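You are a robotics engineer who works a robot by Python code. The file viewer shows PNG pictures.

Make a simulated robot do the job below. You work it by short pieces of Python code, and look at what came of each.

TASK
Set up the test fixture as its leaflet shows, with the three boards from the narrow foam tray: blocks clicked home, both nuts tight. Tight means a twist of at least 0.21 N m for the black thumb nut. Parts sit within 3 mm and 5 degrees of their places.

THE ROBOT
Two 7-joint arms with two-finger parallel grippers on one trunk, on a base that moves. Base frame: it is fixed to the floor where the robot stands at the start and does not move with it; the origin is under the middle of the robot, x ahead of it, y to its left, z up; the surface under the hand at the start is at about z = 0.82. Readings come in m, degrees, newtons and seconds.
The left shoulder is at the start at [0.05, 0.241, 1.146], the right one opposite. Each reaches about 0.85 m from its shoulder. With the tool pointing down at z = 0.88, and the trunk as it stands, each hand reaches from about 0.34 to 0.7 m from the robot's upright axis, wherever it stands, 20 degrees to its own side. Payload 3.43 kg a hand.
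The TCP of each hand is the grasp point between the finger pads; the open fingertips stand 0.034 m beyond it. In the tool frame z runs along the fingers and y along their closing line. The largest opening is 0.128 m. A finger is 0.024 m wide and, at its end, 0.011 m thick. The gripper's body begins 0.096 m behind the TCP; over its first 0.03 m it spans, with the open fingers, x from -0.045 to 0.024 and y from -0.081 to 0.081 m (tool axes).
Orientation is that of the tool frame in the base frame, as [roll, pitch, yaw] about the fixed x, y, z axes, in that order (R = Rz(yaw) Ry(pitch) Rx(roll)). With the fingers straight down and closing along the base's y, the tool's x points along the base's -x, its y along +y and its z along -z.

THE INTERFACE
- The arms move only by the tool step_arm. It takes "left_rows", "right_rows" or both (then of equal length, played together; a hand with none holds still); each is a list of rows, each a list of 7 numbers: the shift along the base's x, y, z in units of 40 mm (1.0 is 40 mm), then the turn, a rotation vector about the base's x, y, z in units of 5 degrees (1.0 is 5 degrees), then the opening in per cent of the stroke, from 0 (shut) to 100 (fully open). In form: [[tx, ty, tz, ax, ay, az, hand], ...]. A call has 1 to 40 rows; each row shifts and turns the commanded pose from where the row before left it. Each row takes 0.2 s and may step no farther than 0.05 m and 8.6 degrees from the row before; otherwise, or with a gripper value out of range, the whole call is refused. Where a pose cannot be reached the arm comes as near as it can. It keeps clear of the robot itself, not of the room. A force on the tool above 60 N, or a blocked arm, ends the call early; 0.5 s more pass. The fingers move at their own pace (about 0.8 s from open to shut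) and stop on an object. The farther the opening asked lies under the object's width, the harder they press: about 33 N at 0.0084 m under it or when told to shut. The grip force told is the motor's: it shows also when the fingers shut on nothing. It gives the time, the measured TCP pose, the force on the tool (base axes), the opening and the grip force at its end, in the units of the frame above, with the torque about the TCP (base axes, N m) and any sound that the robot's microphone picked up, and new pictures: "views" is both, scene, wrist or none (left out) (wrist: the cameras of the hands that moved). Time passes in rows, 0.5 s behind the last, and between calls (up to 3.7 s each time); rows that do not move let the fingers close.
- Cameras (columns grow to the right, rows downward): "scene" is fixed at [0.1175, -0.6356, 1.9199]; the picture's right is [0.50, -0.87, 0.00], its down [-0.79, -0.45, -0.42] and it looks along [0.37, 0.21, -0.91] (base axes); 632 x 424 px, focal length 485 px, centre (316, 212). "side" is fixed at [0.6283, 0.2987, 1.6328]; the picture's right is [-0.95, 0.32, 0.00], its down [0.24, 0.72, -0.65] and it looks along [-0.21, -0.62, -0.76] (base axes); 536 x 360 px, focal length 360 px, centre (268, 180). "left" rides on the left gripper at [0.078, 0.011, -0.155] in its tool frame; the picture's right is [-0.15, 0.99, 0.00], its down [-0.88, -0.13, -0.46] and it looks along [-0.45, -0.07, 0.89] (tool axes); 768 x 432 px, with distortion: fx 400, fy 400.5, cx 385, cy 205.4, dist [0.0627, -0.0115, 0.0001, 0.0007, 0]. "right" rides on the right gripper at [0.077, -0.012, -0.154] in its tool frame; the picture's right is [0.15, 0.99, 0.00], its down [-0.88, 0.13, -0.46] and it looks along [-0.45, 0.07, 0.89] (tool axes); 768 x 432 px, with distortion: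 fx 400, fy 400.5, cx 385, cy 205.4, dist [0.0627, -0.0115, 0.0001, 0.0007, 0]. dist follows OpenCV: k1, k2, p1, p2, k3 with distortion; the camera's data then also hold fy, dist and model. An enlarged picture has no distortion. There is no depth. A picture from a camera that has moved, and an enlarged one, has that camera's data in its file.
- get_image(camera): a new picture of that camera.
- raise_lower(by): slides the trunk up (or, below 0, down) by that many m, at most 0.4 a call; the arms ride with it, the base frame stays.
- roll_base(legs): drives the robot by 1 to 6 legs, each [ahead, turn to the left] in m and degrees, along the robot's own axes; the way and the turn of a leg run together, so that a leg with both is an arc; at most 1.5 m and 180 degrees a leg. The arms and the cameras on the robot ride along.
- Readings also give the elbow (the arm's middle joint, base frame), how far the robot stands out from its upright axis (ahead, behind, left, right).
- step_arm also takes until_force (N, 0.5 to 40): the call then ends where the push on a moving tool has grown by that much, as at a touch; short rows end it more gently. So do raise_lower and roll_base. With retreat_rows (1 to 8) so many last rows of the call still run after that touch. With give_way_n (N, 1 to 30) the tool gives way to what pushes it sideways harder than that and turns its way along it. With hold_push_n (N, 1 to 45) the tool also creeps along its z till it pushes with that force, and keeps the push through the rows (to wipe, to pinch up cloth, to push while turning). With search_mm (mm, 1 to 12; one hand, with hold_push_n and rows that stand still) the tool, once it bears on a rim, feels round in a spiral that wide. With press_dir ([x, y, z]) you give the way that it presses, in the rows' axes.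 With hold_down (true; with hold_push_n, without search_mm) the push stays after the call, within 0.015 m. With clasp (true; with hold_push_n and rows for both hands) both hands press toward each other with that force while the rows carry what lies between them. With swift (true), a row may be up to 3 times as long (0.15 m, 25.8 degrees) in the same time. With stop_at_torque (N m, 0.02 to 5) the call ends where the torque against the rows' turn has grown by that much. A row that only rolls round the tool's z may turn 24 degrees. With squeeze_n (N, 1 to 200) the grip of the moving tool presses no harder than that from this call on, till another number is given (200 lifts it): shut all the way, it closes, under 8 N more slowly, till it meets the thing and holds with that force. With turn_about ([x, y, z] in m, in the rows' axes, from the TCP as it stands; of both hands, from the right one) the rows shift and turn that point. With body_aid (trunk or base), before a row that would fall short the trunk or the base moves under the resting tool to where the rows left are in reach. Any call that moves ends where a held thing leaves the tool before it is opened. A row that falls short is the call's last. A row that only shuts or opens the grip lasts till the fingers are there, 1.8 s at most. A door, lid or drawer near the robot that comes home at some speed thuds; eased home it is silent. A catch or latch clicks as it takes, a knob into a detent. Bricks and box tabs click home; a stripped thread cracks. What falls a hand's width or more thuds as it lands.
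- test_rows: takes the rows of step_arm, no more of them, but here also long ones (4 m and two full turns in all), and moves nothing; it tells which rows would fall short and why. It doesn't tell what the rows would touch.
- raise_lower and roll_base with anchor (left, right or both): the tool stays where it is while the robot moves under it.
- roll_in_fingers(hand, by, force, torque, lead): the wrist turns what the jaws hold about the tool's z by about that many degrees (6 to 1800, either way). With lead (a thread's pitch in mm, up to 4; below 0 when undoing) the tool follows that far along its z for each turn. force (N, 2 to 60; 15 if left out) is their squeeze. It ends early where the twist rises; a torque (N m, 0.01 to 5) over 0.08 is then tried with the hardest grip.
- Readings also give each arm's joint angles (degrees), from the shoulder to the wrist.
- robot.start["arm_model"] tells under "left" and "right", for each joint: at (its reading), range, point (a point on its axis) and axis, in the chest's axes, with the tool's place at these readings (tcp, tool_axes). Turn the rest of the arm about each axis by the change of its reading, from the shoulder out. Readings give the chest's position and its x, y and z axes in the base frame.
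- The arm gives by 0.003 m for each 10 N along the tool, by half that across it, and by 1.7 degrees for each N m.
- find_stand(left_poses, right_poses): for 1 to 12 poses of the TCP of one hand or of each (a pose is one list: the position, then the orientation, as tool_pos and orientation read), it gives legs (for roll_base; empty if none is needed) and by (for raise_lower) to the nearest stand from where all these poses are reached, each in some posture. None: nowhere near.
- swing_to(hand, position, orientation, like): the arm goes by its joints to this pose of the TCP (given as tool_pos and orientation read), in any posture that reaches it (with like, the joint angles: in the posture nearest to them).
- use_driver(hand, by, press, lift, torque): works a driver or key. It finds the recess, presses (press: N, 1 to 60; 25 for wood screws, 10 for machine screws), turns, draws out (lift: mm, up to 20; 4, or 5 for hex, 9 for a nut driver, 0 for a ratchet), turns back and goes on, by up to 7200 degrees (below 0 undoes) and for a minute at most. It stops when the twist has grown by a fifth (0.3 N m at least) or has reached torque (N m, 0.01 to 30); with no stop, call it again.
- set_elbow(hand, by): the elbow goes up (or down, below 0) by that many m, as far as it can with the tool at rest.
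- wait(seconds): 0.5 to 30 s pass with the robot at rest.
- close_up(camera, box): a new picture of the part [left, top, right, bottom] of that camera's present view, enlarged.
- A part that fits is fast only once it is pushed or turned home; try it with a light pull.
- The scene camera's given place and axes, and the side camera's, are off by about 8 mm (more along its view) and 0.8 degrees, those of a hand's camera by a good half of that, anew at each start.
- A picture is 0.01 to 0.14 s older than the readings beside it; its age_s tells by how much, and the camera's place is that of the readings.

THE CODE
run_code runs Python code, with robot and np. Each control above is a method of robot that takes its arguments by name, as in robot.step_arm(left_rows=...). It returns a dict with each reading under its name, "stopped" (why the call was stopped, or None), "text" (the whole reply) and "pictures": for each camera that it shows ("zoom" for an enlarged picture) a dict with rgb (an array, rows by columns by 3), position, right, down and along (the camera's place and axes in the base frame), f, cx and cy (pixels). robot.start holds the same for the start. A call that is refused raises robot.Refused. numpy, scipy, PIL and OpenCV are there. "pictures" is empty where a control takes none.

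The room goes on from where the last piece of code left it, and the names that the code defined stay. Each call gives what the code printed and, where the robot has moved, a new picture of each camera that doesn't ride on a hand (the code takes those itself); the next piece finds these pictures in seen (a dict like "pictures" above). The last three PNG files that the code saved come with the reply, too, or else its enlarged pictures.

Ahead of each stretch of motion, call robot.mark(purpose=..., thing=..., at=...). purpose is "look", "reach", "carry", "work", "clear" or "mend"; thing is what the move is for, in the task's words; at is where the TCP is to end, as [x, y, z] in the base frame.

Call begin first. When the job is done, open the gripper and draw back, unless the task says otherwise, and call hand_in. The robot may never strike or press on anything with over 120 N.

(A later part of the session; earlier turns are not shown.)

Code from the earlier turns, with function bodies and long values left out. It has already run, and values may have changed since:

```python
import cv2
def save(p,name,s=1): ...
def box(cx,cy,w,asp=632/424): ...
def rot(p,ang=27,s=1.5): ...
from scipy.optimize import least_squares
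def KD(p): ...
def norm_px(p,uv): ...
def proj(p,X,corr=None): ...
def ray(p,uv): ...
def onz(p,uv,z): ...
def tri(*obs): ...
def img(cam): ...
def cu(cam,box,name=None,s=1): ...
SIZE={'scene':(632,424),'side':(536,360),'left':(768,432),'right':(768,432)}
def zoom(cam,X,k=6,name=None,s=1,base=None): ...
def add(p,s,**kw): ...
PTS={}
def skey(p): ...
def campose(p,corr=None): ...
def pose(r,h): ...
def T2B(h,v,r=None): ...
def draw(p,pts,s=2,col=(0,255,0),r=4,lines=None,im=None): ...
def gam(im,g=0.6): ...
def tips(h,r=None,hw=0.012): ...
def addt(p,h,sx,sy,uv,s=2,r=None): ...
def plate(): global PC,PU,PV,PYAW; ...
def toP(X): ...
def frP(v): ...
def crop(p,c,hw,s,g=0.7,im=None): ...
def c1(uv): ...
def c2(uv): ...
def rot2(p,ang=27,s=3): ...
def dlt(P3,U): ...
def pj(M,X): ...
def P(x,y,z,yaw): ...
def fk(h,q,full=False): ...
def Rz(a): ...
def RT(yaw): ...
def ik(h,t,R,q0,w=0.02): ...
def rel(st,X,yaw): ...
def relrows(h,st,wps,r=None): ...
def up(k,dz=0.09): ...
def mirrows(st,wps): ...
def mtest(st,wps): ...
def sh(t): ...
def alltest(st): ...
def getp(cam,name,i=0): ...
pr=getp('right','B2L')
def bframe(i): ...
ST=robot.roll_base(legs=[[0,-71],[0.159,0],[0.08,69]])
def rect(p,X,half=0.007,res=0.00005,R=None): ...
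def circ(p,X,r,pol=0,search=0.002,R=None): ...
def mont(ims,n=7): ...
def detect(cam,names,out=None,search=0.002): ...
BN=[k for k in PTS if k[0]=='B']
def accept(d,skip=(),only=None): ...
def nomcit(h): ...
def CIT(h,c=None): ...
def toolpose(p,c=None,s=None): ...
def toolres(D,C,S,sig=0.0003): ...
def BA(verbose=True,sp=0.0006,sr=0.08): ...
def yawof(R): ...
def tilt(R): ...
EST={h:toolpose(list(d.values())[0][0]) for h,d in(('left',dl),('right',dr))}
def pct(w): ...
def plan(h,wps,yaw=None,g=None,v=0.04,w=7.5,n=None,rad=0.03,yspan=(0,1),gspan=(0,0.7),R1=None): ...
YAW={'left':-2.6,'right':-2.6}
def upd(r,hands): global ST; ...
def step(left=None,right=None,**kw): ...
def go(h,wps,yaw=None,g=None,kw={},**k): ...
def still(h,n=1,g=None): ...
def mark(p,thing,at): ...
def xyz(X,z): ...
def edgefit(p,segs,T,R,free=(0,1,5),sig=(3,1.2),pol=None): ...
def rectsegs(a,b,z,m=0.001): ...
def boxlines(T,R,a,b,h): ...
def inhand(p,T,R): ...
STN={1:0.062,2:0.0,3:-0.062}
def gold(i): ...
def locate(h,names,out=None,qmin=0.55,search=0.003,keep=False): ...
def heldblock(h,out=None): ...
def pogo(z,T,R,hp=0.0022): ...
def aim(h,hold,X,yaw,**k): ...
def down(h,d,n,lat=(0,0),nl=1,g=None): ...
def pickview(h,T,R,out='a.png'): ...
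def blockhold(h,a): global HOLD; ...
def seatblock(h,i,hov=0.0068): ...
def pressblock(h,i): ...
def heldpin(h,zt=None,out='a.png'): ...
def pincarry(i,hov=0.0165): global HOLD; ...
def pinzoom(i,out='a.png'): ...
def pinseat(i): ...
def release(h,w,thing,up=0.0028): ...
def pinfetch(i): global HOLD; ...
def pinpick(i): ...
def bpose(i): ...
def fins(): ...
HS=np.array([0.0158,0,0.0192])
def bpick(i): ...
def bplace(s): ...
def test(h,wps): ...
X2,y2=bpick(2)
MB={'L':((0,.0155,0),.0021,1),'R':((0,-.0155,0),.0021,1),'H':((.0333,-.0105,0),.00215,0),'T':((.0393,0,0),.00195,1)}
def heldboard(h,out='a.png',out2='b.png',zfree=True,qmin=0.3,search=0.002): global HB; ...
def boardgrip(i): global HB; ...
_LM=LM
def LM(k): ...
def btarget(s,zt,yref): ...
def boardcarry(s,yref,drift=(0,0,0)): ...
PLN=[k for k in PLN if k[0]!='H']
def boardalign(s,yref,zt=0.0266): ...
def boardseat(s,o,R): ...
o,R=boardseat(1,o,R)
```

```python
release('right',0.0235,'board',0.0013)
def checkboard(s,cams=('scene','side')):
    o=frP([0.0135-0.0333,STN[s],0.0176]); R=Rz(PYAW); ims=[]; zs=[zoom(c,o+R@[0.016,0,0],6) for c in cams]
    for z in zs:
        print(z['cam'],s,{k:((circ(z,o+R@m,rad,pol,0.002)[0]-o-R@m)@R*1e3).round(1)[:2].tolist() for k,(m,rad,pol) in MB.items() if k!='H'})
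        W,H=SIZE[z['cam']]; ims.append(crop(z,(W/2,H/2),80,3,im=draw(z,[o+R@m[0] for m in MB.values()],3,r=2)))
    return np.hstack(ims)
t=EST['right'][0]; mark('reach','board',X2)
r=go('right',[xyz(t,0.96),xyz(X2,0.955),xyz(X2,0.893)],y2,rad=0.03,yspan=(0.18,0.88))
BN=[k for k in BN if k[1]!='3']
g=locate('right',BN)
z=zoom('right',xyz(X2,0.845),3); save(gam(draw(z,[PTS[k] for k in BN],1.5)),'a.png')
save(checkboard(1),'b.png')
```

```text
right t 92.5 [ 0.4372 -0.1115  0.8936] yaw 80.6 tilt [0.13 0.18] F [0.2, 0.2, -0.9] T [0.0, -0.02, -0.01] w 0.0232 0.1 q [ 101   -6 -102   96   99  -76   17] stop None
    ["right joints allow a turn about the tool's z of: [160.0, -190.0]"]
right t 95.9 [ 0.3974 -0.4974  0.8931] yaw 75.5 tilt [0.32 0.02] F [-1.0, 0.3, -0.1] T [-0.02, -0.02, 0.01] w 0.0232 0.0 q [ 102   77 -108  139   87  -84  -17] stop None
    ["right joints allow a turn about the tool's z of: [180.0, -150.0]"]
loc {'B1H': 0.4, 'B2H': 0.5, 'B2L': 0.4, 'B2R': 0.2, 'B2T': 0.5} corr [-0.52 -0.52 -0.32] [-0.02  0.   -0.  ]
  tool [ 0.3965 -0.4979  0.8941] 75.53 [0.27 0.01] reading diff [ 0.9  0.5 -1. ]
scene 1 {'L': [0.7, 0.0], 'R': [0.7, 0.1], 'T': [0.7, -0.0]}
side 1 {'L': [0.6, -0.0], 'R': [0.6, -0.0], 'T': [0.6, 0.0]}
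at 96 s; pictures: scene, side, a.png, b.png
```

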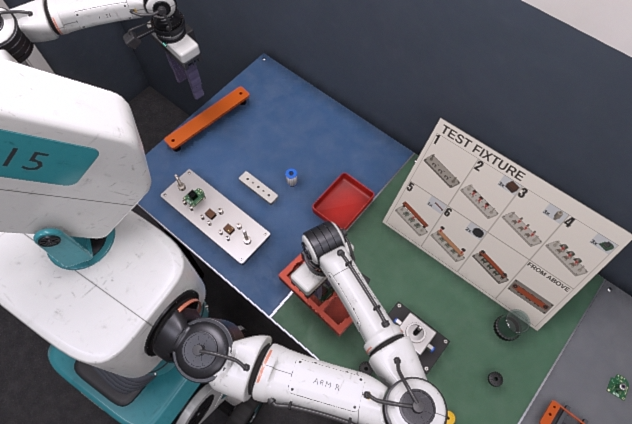

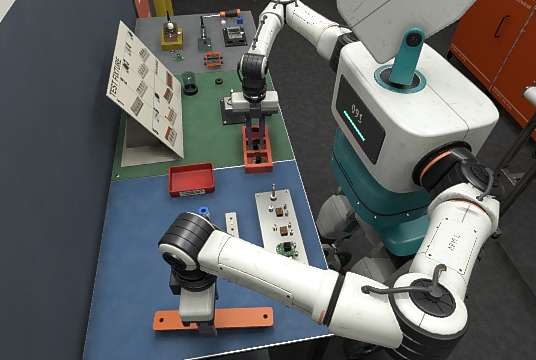

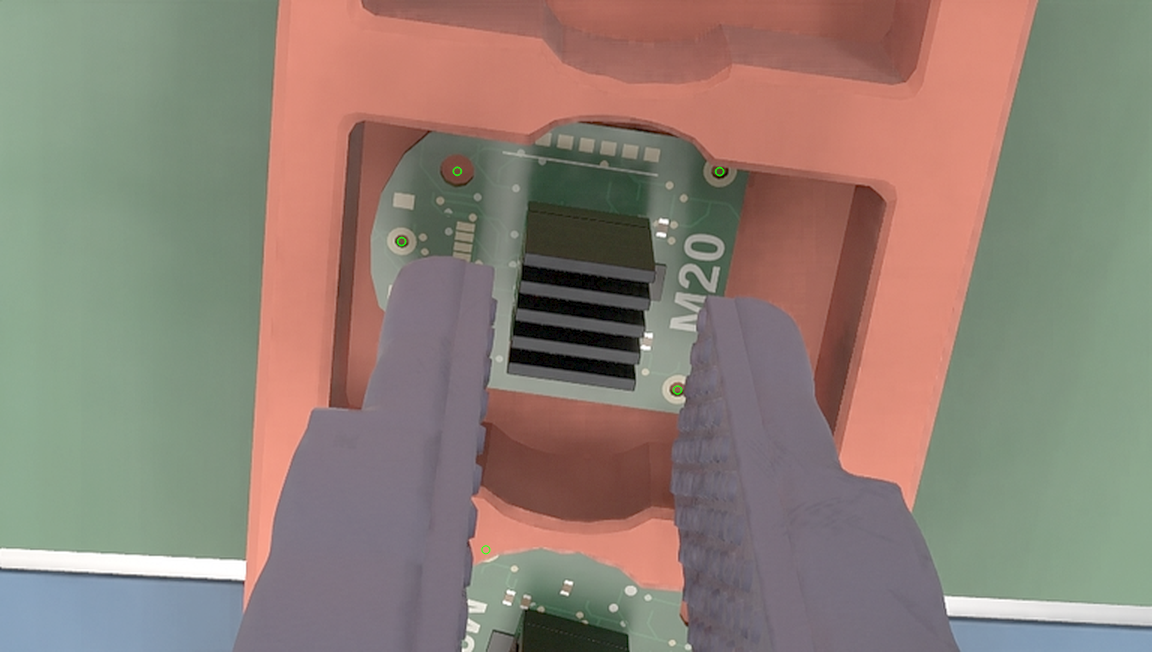

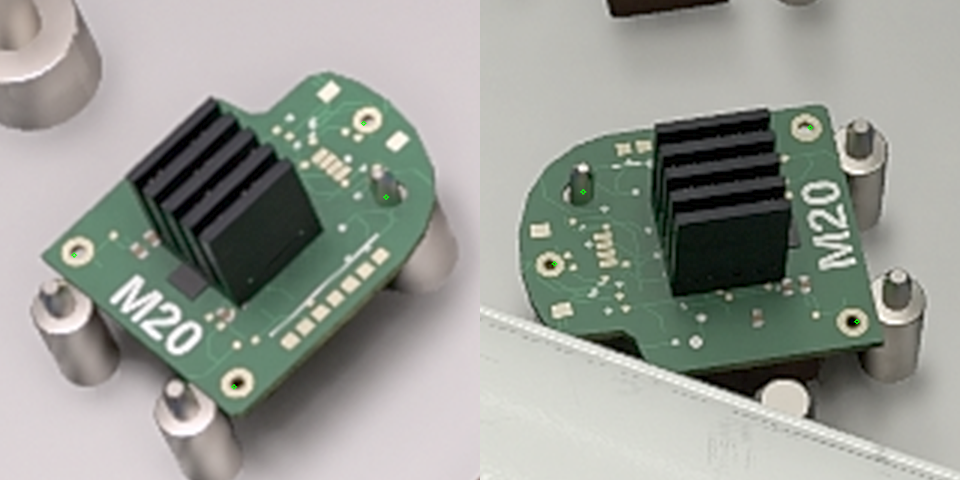

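```python
boardgrip(2)
assert 0.013<ST['right_width']<0.017
o,R=boardcarry(2,80.5,(0,0.003,0))
```

```text
right t 96.9 [ 0.3982 -0.4977  0.8731] yaw 75.2 tilt [ 0.05 -0.22] F [0.8, -0.3, -0.8] T [-0.03, 0.03, -0.01] w 0.0232 0.2 q [  99   76 -109  138   84  -82  -16] stop None
    ["right joints allow a turn about the tool's z of: [180.0, -150.0]"]
HS in hand before [ 3.626   0.0518 41.3959]
right t 97.8 [ 0.3981 -0.4978  0.8729] yaw 75.2 tilt [ 0.05 -0.22] F [-0.3, 0.7, 0.4] T [0.02, 0.0, -0.01] w 0.0153 15.5 q [  99   76 -109  138   84  -82  -16] stop None
    ["right joints allow a turn about the tool's z of: [180.0, -150.0]"]
board ['R', 'H', 'T'] change [ 0.1   0.19  1.   -0.14] res [-0.1 -0.   0.1  0.  -0.1 -0. ] HS in hand [ 3.48 -0.1  40.39] hole [  36.94 -338.47   -2.33] yaw -5.37
right t 101.1 [ 0.4277 -0.1706  0.9063] yaw 80.6 tilt [ 0.18 -0.13] F [0.3, 0.2, 0.3] T [-0.01, -0.01, 0.0] w 0.0153 15.7 q [ 103    5 -102  109   99  -76   18] stop None
    ["right joints allow a turn about the tool's z of: [170.0, -190.0]"]
loc {'P2b': 0.2, 'P3a': 0.2, 'P3b': 0.2} corr [-0.12 -0.97 -2.11] [ 0.01 -0.01  0.02]
  tool [ 0.4278 -0.1717  0.9059] 80.69 [ 0.12 -0.12] reading diff [-0.1  1.1  0.4]
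board ['R', 'H', 'T'] change [-0.03 -0.11  0.07 -0.11] res [ 0.3 -0.2 -0.4  1.1  0.1 -0.9] HS in hand [ 3.62 -0.07 40.33] hole [ 14.16 -11.09  30.24] yaw 0.1
at 101 s; pictures: scene, side, c.png, b.png, a.png
```

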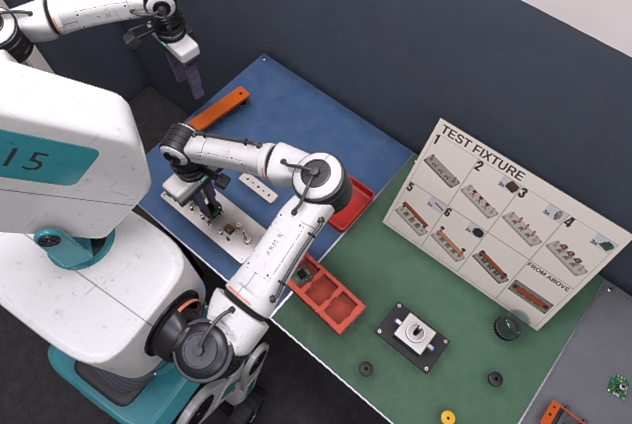

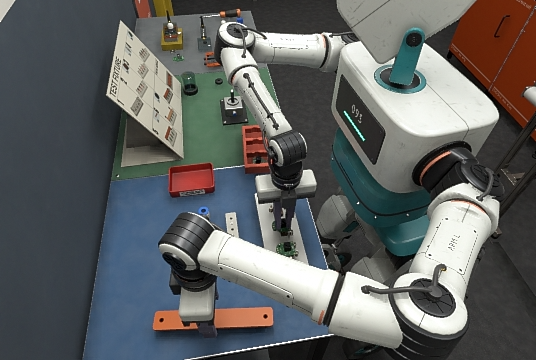

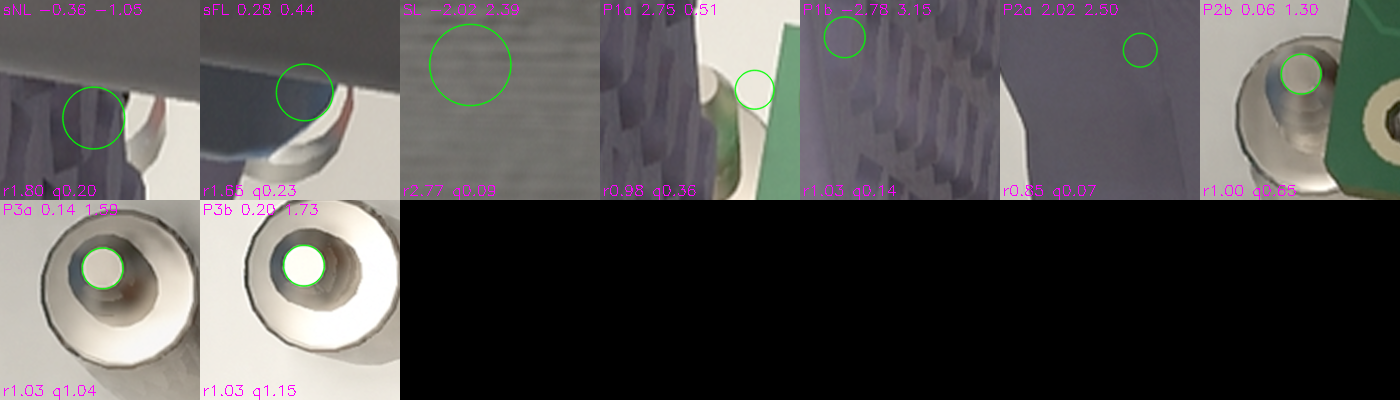

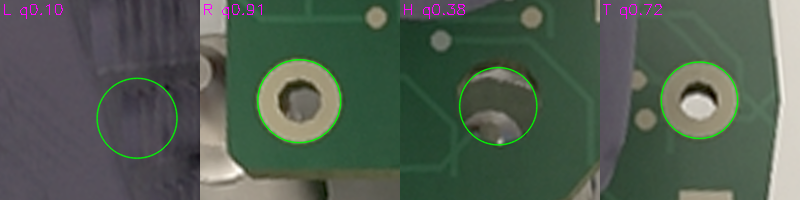

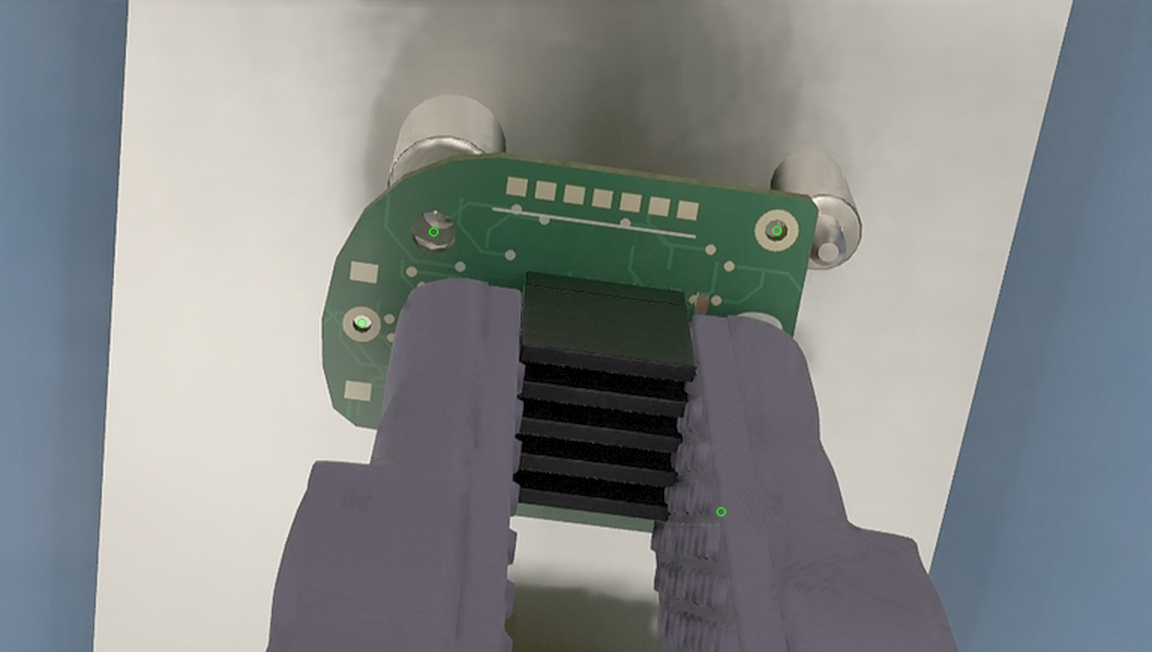

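```python
o,R=boardalign(2,80.5)
o,R=boardseat(2,o,R)
```

```text
right t 101.9 [ 0.4276 -0.1732  0.9017] yaw 80.6 tilt [-0.23  0.44] F [0.1, 0.4, -0.5] T [-0.01, 0.02, 0.0] w 0.0153 16.0 q [ 102    5 -102  109   99  -75   18] stop None
    ["right joints allow a turn about the tool's z of: [170.0, -190.0]"]
loc {'P2b': 0.2, 'P3a': 0.2, 'P3b': 0.1} corr [ 0.28 -0.69  0.06] [ 0.    0.01 -0.01]
  tool [ 0.4282 -0.1715  0.9025] 80.57 [-0.19  0.42] reading diff [-0.6 -1.7 -0.8]
board ['R', 'H', 'T'] change [-0.    0.03  0.    0.14] res [-0.   0.  -0.1  0.   0.1 -0.1] HS in hand [ 3.55 -0.07 40.33] hole [ 14.26 -10.35  26.62] yaw 0.12
err [ -0.6733  -0.0358 -26.6045]
right t 103.9 [ 0.4276 -0.1694  0.8932] yaw 80.7 tilt [-0.15  0.33] F [0.0, -0.9, 1.0] T [-0.01, 0.0, 0.0] w 0.0153 15.5 q [ 102    5 -103  109   97  -75   19] stop stopped in row 6 (right hand): the force on the tool changed by as much as was asked; the commanded pose now lies on the row's line, as far along as the tool got
    ["right joints allow a turn about the tool's z of: [170.0, -190.0]", "stopped in row 6 (right hand): the force on the tool changed by as much as was asked; the commanded pose now lies on the row's line, as far along as the tool got"]
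loc {'P3a': 0.2, 'P3b': 0.2} corr [-1.73 -1.39 -0.81] [ 0.01 -0.   -0.01]
  tool [ 0.4274 -0.1708  0.8932] 80.64 [-0.21  0.32] reading diff [ 0.2  1.4 -0. ]
board ['R', 'H', 'T'] change [0.05 0.1  0.   0.54] res [-1.4  0.4  1.9 -3.1 -0.5  2.7] HS in hand [ 3.31 -0.11 40.33] hole [13.5  -9.44 17.36] yaw 0.73
at 104 s; pictures: scene, side, a.png
```

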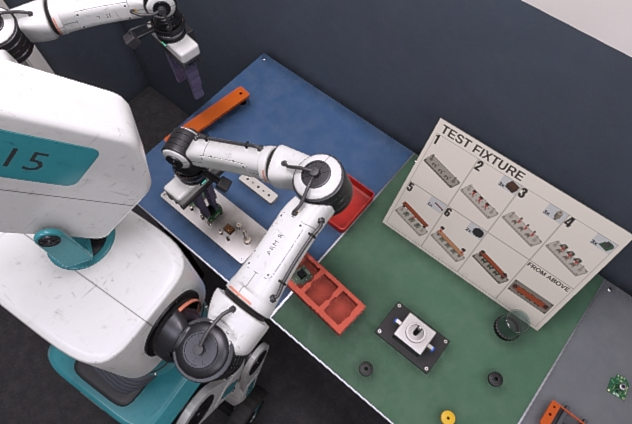

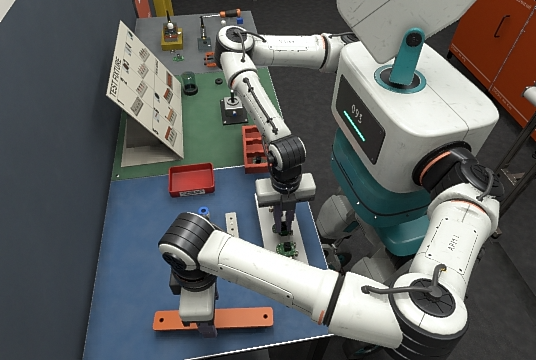

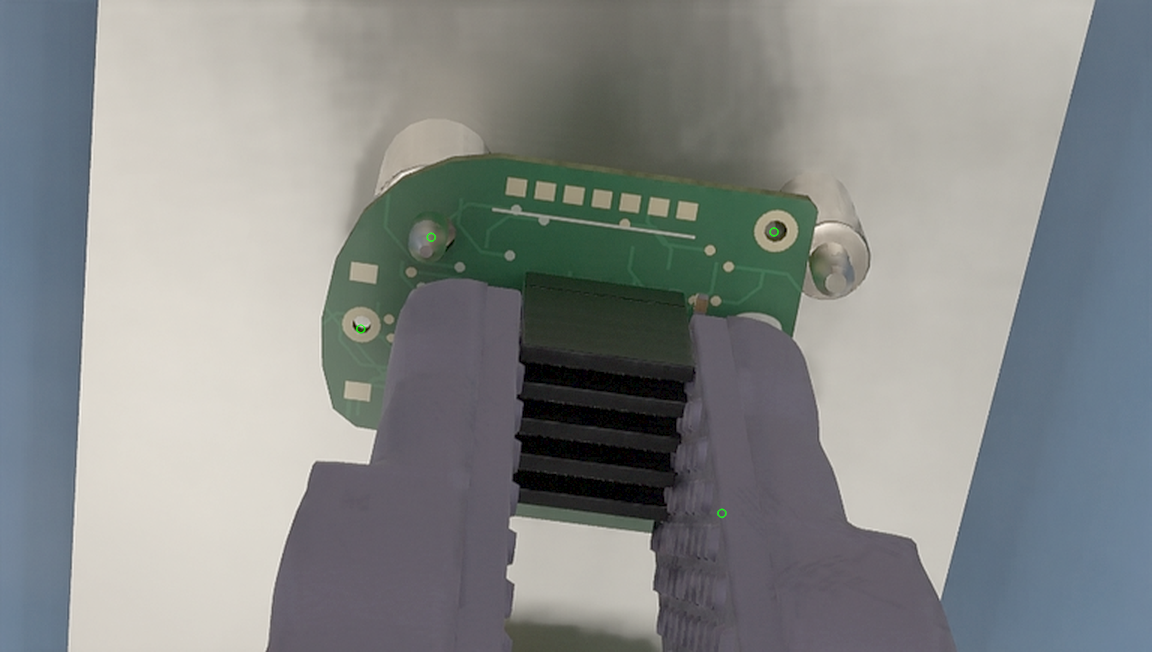

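```python
release('right',0.0235,'board',0.0)
GB=np.array([HS[0],0.0025,0.0095+0.034]); X1,y1=bpick(1); y1-=180
t=EST['right'][0]; mark('reach','board',X1)
r=go('right',[xyz(t,0.96),xyz(X1,0.955),xyz(X1,0.893)],y1,rad=0.03,yspan=(0.18,0.88))
BN=[k for k in BN if k[1]=='1']
g=locate('right',BN,'c.png')
z=zoom('right',xyz(X1,0.845),3); o,y,_=bpose(1); Rb=Rz(y)
lines=[np.array([xyz(o+Rb@[HS[0]+s*a,GB[1]+b,0],0.8495) for a,b in[(.0117,-.012),(.0227,-.012),(.0227,.012),(.0117,.012),(.0117,-.012)]]) for s in(-1,1)]
save(gam(draw(z,[PTS[k] for k in BN],1.5,lines=lines)),'a.png')
save(np.vstack([checkboard(1),checkboard(2)]),'b.png'); print(X1)
```

```text
right t 104.9 [ 0.4276 -0.1694  0.8932] yaw 80.7 tilt [-0.15  0.33] F [0.5, -1.6, 0.1] T [0.04, -0.02, 0.01] w 0.0232 0.0 q [ 102    5 -103  109   97  -75   19] stop None
    ["right joints allow a turn about the tool's z of: [170.0, -190.0]"]
right t 107.9 [ 0.4045 -0.4423  0.8927] yaw 66.8 tilt [ 0.14 -0.17] F [0.8, 0.3, 0.5] T [-0.02, -0.03, 0.0] w 0.0232 0.2 q [ 104   64 -109  139   89  -81    5] stop None
    ["right joints allow a turn about the tool's z of: [160.0, -170.0]"]
loc {'B1L': 0.0} corr [-0.26  0.36  0.04] [-0. -0. -0.]
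  tool [ 0.4044 -0.4426  0.8924] 66.81 [ 0.08 -0.16] reading diff [0.1 0.3 0.3]
scene 1 {'L': [0.7, 0.0], 'R': [0.7, 0.1], 'T': [0.7, -0.0]}
side 1 {'L': [0.6, -0.0], 'R': [0.6, -0.0], 'T': [0.7, 0.0]}
scene 2 {'L': [-0.2, 0.6], 'R': [-0.1, 0.6], 'T': [-0.1, 0.7]}
side 2 {'L': [-0.3, 0.5], 'R': [-0.2, 0.5], 'T': [-0.1, 0.7]}
[ 0.4054 -0.4419  0.8755]
at 108 s; pictures: scene, side, c.png, a.png, b.png
```

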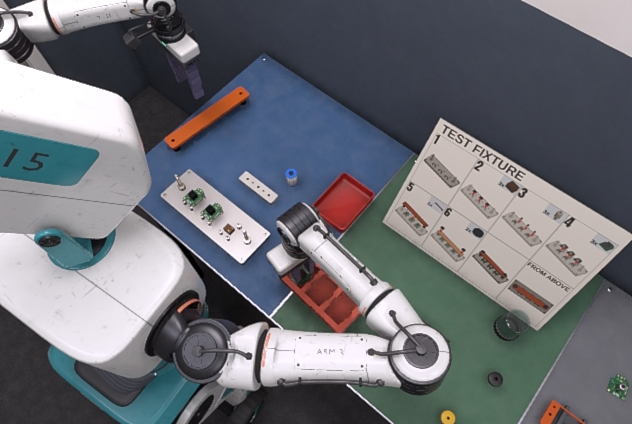

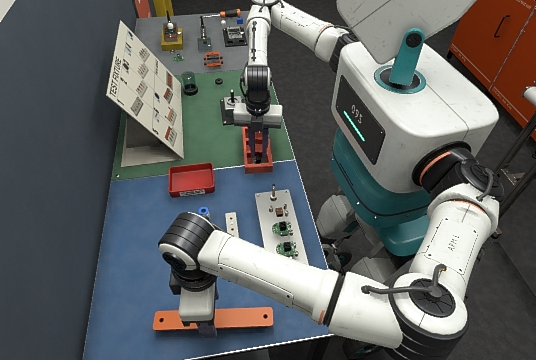

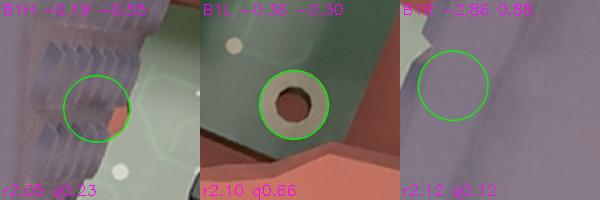

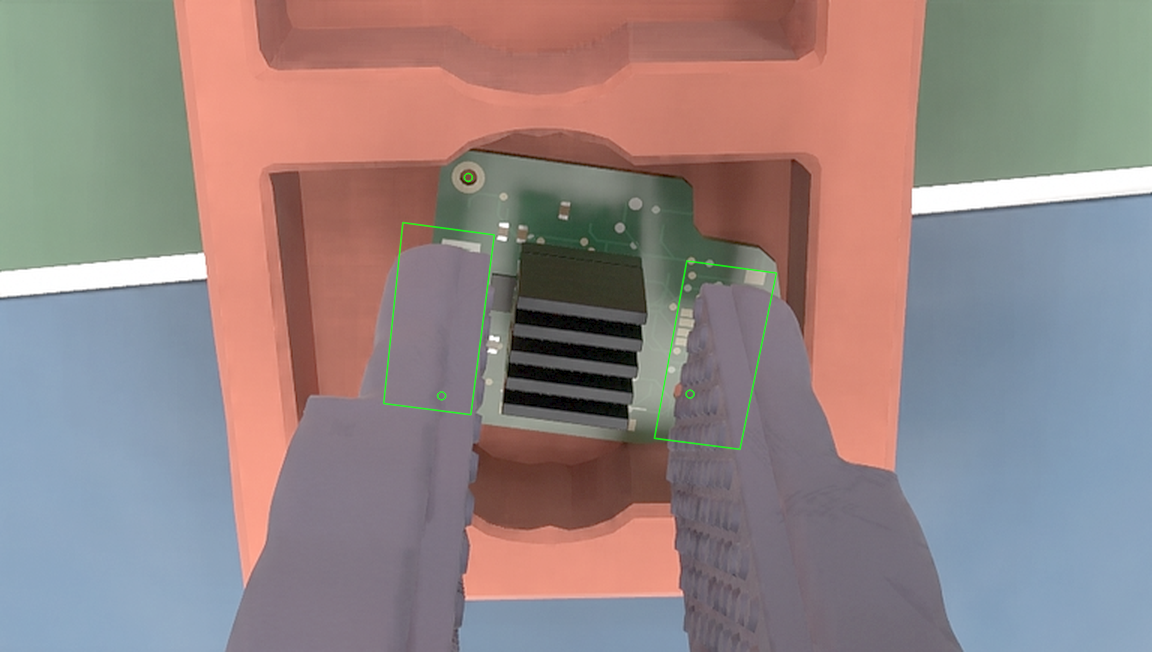

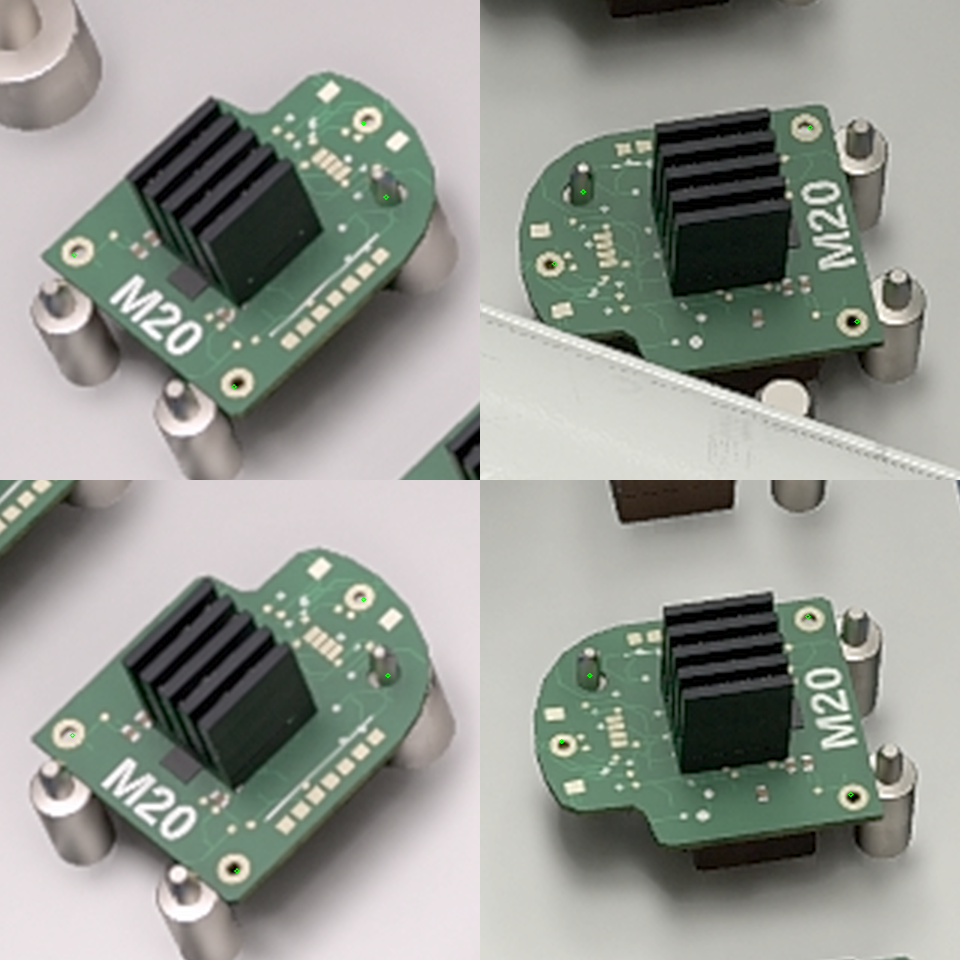

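```python
for nm,uvs,rad in(('A',[(986,419),(642,471)],0.0008),('B',[(1007,444),(615,449)],0.00065)):
    ms=[]
    for i,uv in zip((1,2),uvs):
        o,y,_=bpose(i); X=onz(pr,np.array(uv)/2,o[2]); Xn,rr,q,im=circ(pr,X,rad,1,0.0007); ms.append((Xn-o)@Rz(y)); print(nm,ms[-1]*1e3,rr,q)
    MB[nm]=(tuple(np.mean(ms,0)),rad,1)
MBALL=dict(MB)
def heldboard(h,out='a.png',out2='b.png',zfree=True,qmin=0.35,search=0.002):
    global HB
    t,Rt=EST[h]; o=t+Rt@HB[0]; R=Rt@HB[1]; z=zoom(h,o+R@[0.018,0.005,0],3.6); ob=[]; ims=[]
    for k in 'LABT':
        m,rad,pol=MB[k]
        Xn,rr,q,im=circ(z,o+R@m,rad,pol,min(search,0.002),R); cv2.putText(im,f'{k} q{q:.2f}',(2,14),0,0.5,(255,0,255),1); ims.append(im)
        if q>qmin: ob.append((k,np.array(m),proj(z,Xn)))
    def PR(x): return o+R@x[:3]*1e-3,R@Rz(x[3])
    def f(x): a,B=PR(x); return np.concatenate([(proj(z,a+B@m)-uv)/0.3 for k,m,uv in ob]+[x*[.01,.01,1 if zfree else 100,.3]])
    s=least_squares(f,np.zeros(4)); o,R=PR(s.x); HB=(Rt.T@(o-t),Rt.T@R)
    print('board',[k for k,_,_ in ob],'change',s.x.round(2),'res',(s.fun[:-4]*.3).round(1),'HS in hand',((HB[0]+HB[1]@[HS[0],0,0])*1e3).round(2),'hole',(toP(o+R@MB['H'][0])*1e3).round(2),'yaw',round(np.degrees(np.arctan2(R[1,0],R[0,0]))-PYAW,2))
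    if out2: save(mont(ims),out2)
    if out: save(gam(draw(z,[o+R@m[0] for m in MB.values()],1.5)),out)
    return o,R
boardgrip(1)
```

```text
A [21.6946 14.9234  0.    ] 0.0008500000000000001 0.8528632782898274
A [21.8874 15.0829  0.    ] 0.0008500000000000001 0.8593339757924603
B [20.1828 11.4265  0.    ] 0.0006749999999999999 0.8429793152830753
B [20.3906 11.5799  0.    ] 0.0006749999999999999 0.8229265523810756
right t 108.8 [ 0.4064 -0.4418  0.8756] yaw 66.8 tilt [ 0.14 -0.17] F [0.2, 0.6, 0.6] T [0.0, -0.01, -0.02] w 0.0232 0.1 q [ 101   63 -111  138   85  -79    5] stop None
    ["right joints allow a turn about the tool's z of: [160.0, -170.0]"]
HS in hand before [-0.7127  0.5904 43.9507]
right t 110.0 [ 0.4062 -0.4419  0.8756] yaw 66.8 tilt [0.13 0.05] F [0.0, 1.0, -0.8] T [-0.01, -0.02, -0.03] w 0.0152 15.7 q [ 101   63 -111  138   86  -79    5] stop None
    ["right joints allow a turn about the tool's z of: [160.0, -170.0]"]
board ['L', 'A', 'B'] change [-0.11 -1.44  0.27  0.2 ] res [ 0.  -0.  -0.1 -0.   0.1  0. ] HS in hand [-2.1  -0.11 43.68] hole [   4.79 -250.94   -4.32] yaw 166.79
at 110 s; pictures: scene, side, b.png, a.png
```

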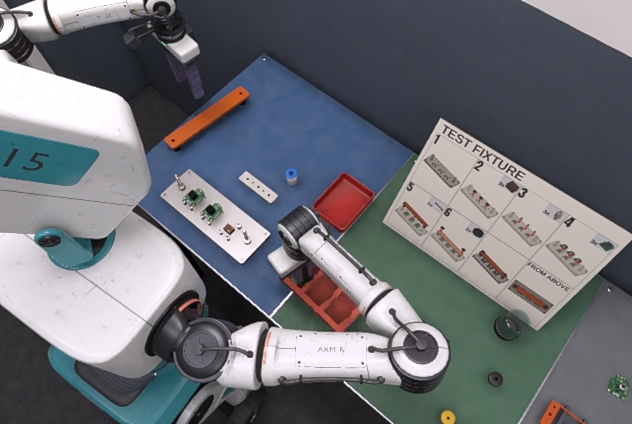

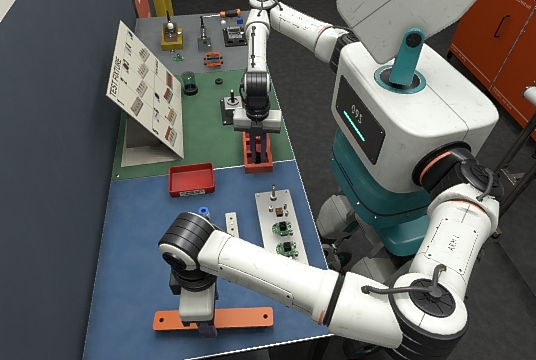

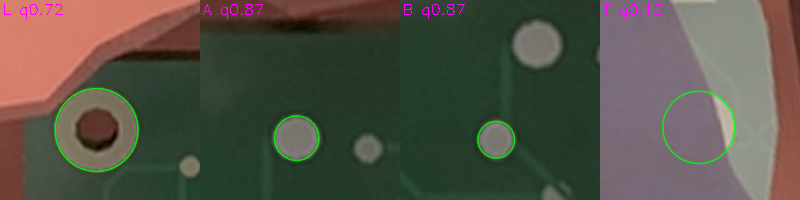

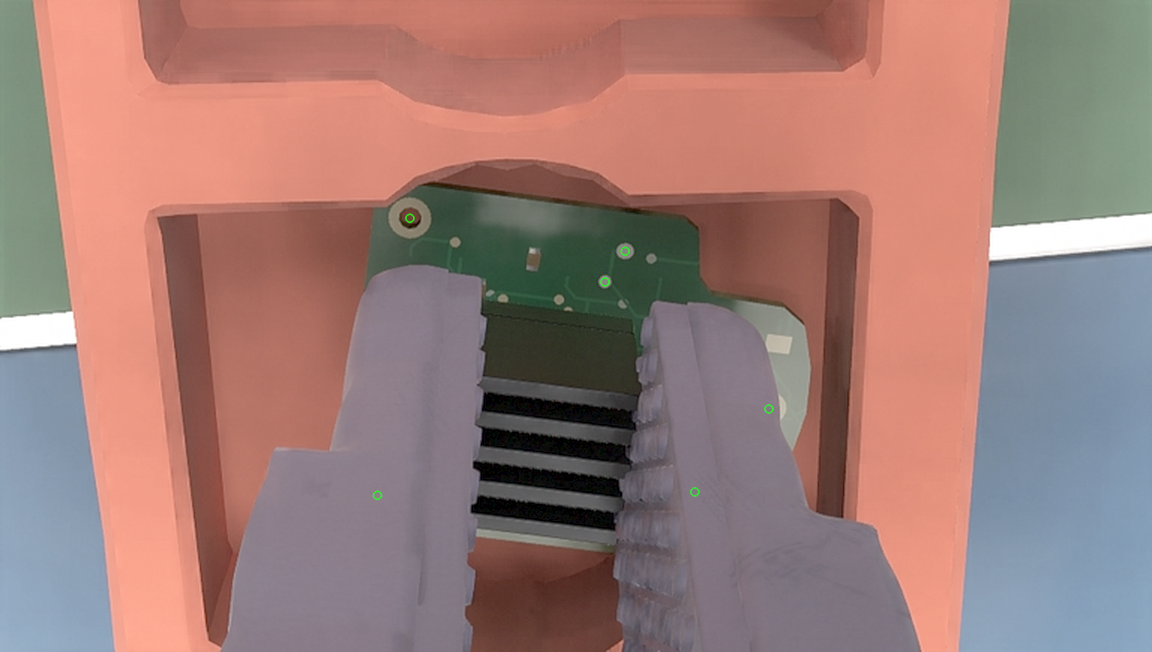

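```python
X,y=btarget(3,0.030,260.5); t=EST['right'][0]+[0.003,0.002,0]
rows=plan('right',[xyz(t,0.97),xyz(X,0.97),X],y,rad=0.035,yspan=(0.1,0.9),w=8.4)
A=np.array(rows); print(len(rows),np.abs(A[:,5]).max()*5,y); tt=robot.test_rows(right_rows=rows)['text']; print(tt)
P_=EST['right'][0]+np.cumsum(A[:,:3],0)*0.04; print(np.c_[np.array([toP(p) for p in P_])*1e3,YAW['right']+np.cumsum(A[:,5])*5][-18:].round(0))
```

```text
31 8.385682605298609 260.07225736580926
every row is in reach
[[  13. -197.  135.  151.]
 [  12. -185.  135.  159.]
 [  10. -173.  135.  168.]
 [   9. -162.  135.  176.]
 [   7. -150.  135.  184.]
 [   6. -138.  135.  193.]
 [   4. -127.  135.  201.]
 [   3. -115.  135.  210.]
 [   2. -104.  135.  218.]
 [   0.  -92.  135.  226.]
 [  -1.  -80.  133.  235.]
 [  -3.  -70.  128.  243.]
 [  -3.  -63.  119.  251.]
 [  -4.  -60.  108.  260.]
 [  -4.  -60.   96.  260.]
 [  -4.  -60.   84.  260.]
 [  -4.  -60.   77.  260.]
 [  -4.  -60.   74.  260.]]
at 110 s; pictures: scene, side
```

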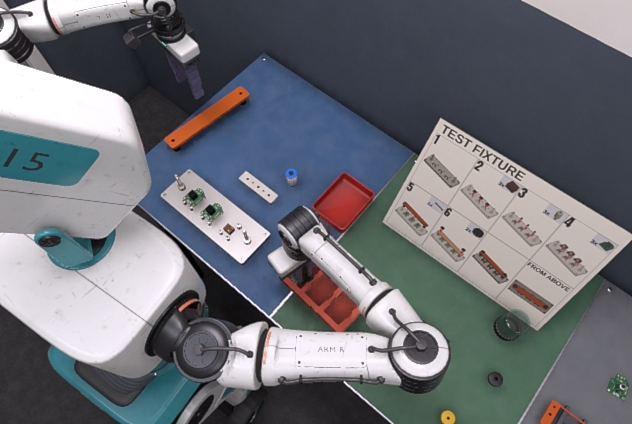

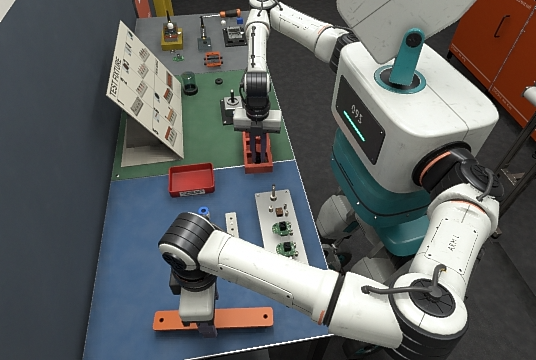

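```python
mark('carry','board',X-[0,0,0.0124])
r=step(right=rows)
g=locate('right',PLN,'c.png'); o,R=heldboard('right')
```

```text
right t 116.5 [ 0.4177 -0.2343  0.9111] yaw 260.3 tilt [-0.3   0.05] F [0.3, -0.2, -0.3] T [0.0, -0.02, 0.04] w 0.0151 16.4 q [  95   18  -95  120   93  -84 -161] stop None
    ["right joints allow a turn about the tool's z of: [330.0, -10.0]"]
loc {'sNR': 0.0, 'SR': 0.3, 'P2a': 0.1, 'P2b': 0.1, 'P3a': 0.2, 'P3b': 0.1} corr [ 0.7   0.21 -1.32] [-0.01  0.01  0.11]
  tool [ 0.4182 -0.2337  0.911 ] -99.73 [-0.13  0.08] reading diff [-0.5 -0.6  0.1]
board ['L', 'A', 'B'] change [-0.01  0.08  0.11 -0.06] res [ 0.  -0.  -0.1 -0.   0.1  0.1] HS in hand [-2.04 -0.12 43.57] hole [ 14.55 -72.12  32.03] yaw 0.14
at 117 s; pictures: scene, side, c.png, b.png, a.png
```

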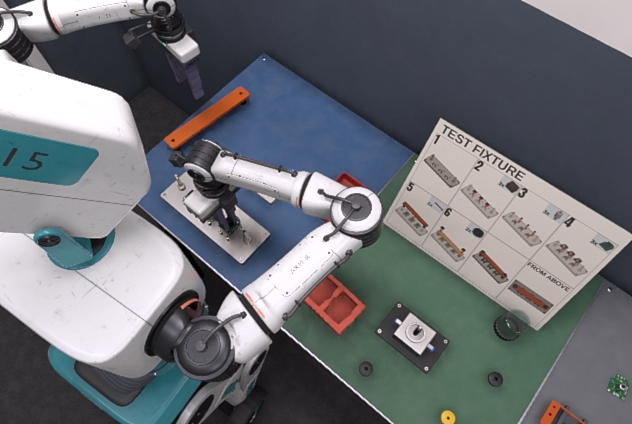

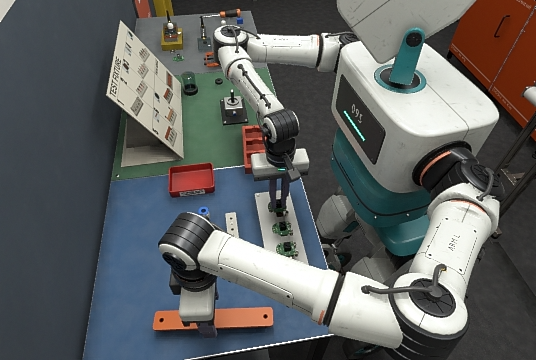

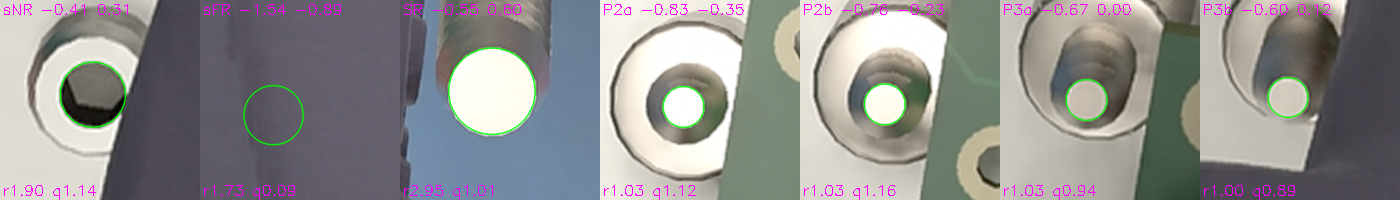

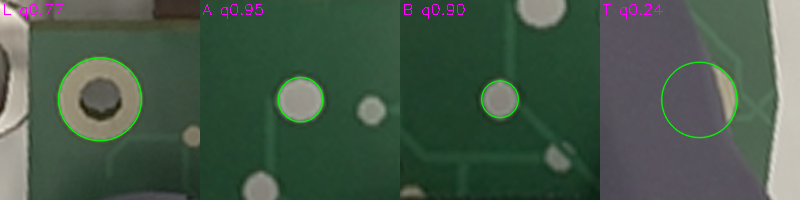

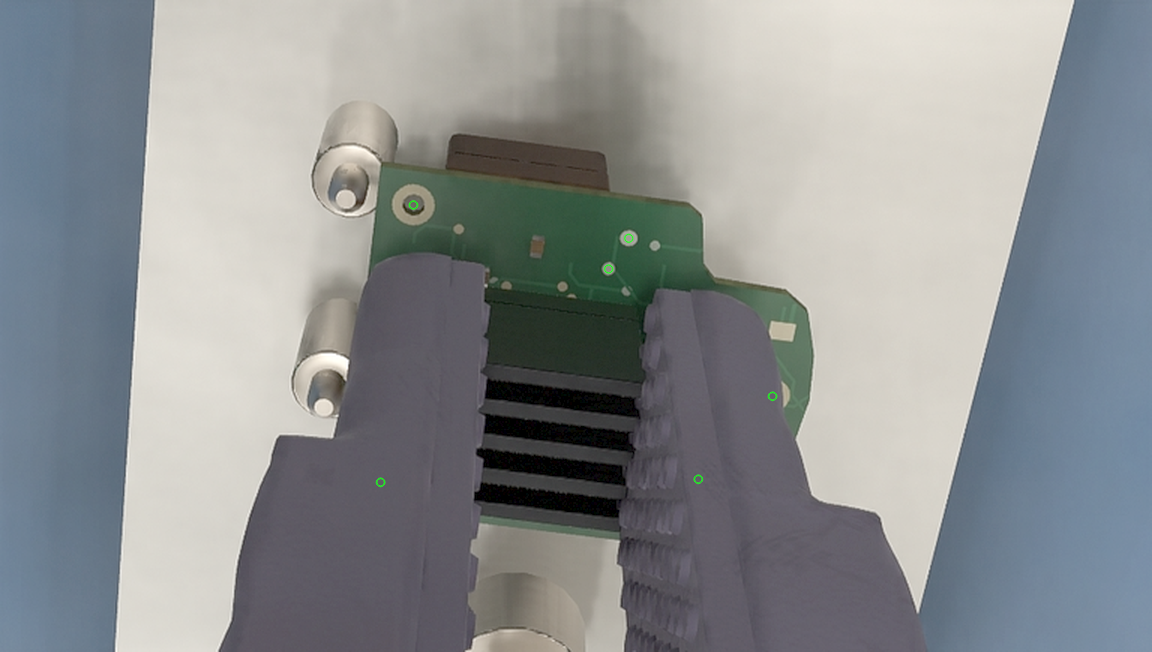

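```python
o,R=boardalign(3,260.5)
o,R=boardseat(3,o,R)
save(checkboard(3),'b.png',1.5)
```

```text
right t 117.4 [ 0.4159 -0.2325  0.9042] yaw 260.3 tilt [-0.18  0.13] F [0.0, 0.0, -0.5] T [-0.01, 0.03, -0.01] w 0.0151 15.9 q [  95   18  -96  120   92  -84 -161] stop None
    ["right joints allow a turn about the tool's z of: [330.0, -10.0]"]
loc {'sNR': 0.2, 'SR': 0.5, 'P2a': 0.2, 'P2b': 0.1, 'P3a': 0.1, 'P3b': 1.8} corr [ 0.92 -0.48 -1.11] [0.02 0.04 0.12]
  tool [ 0.417  -0.2333  0.9058] -99.73 [-0.04  0.11] reading diff [-1.1  0.8 -1.6]
board ['L', 'A', 'B'] change [ 0.01 -0.01  0.    0.01] res [ 0.  -0.  -0.1 -0.   0.   0. ] HS in hand [-2.05 -0.11 43.57] hole [ 13.35 -71.89  26.84] yaw 0.15
err [  0.1845  -0.6694 -26.8402]
right t 119.4 [ 0.4162 -0.233   0.8961] yaw 260.4 tilt [ 0.1  -0.02] F [-0.1, 0.5, 1.0] T [-0.01, 0.01, -0.01] w 0.0151 15.9 q [  94   18  -96  121   90  -84 -160] stop stopped in row 6 (right hand): the force on the tool changed by as much as was asked; the commanded pose now lies on the row's line, as far along as the tool got
    ["right joints allow a turn about the tool's z of: [330.0, -10.0]", "stopped in row 6 (right hand): the force on the tool changed by as much as was asked; the commanded pose now lies on the row's line, as far along as the tool got"]
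loc {'sNR': 0.1, 'SR': 0.3, 'P2a': 0.1, 'P2b': 0.1, 'P3a': 0.3} corr [-0.34 -1.5  -1.23] [0.02 0.01 0.07]
  tool [ 0.4172 -0.2344  0.897 ] -99.78 [ 0.11 -0.04] reading diff [-1.   1.4 -0.9]
board ['L', 'A', 'B'] change [-0.    0.03  0.   -0.11] res [ 0.  -0.  -0.1 -0.1  0.   0.1] HS in hand [-2.05 -0.11 43.57] hole [ 13.8  -73.09  18.15] yaw -0.01
scene 3 {'L': [0.0, -0.6], 'R': [0.2, -0.6], 'T': [0.3, -0.7], 'A': [-1.8, 0.2], 'B': [-0.1, 0.1]}
side 3 {'L': [0.2, -0.8], 'R': [1.8, -1.4], 'T': [0.3, -0.8], 'A': [0.3, -0.8], 'B': [0.3, -0.8]}
at 119 s; pictures: scene, side, a.png, b.png
```

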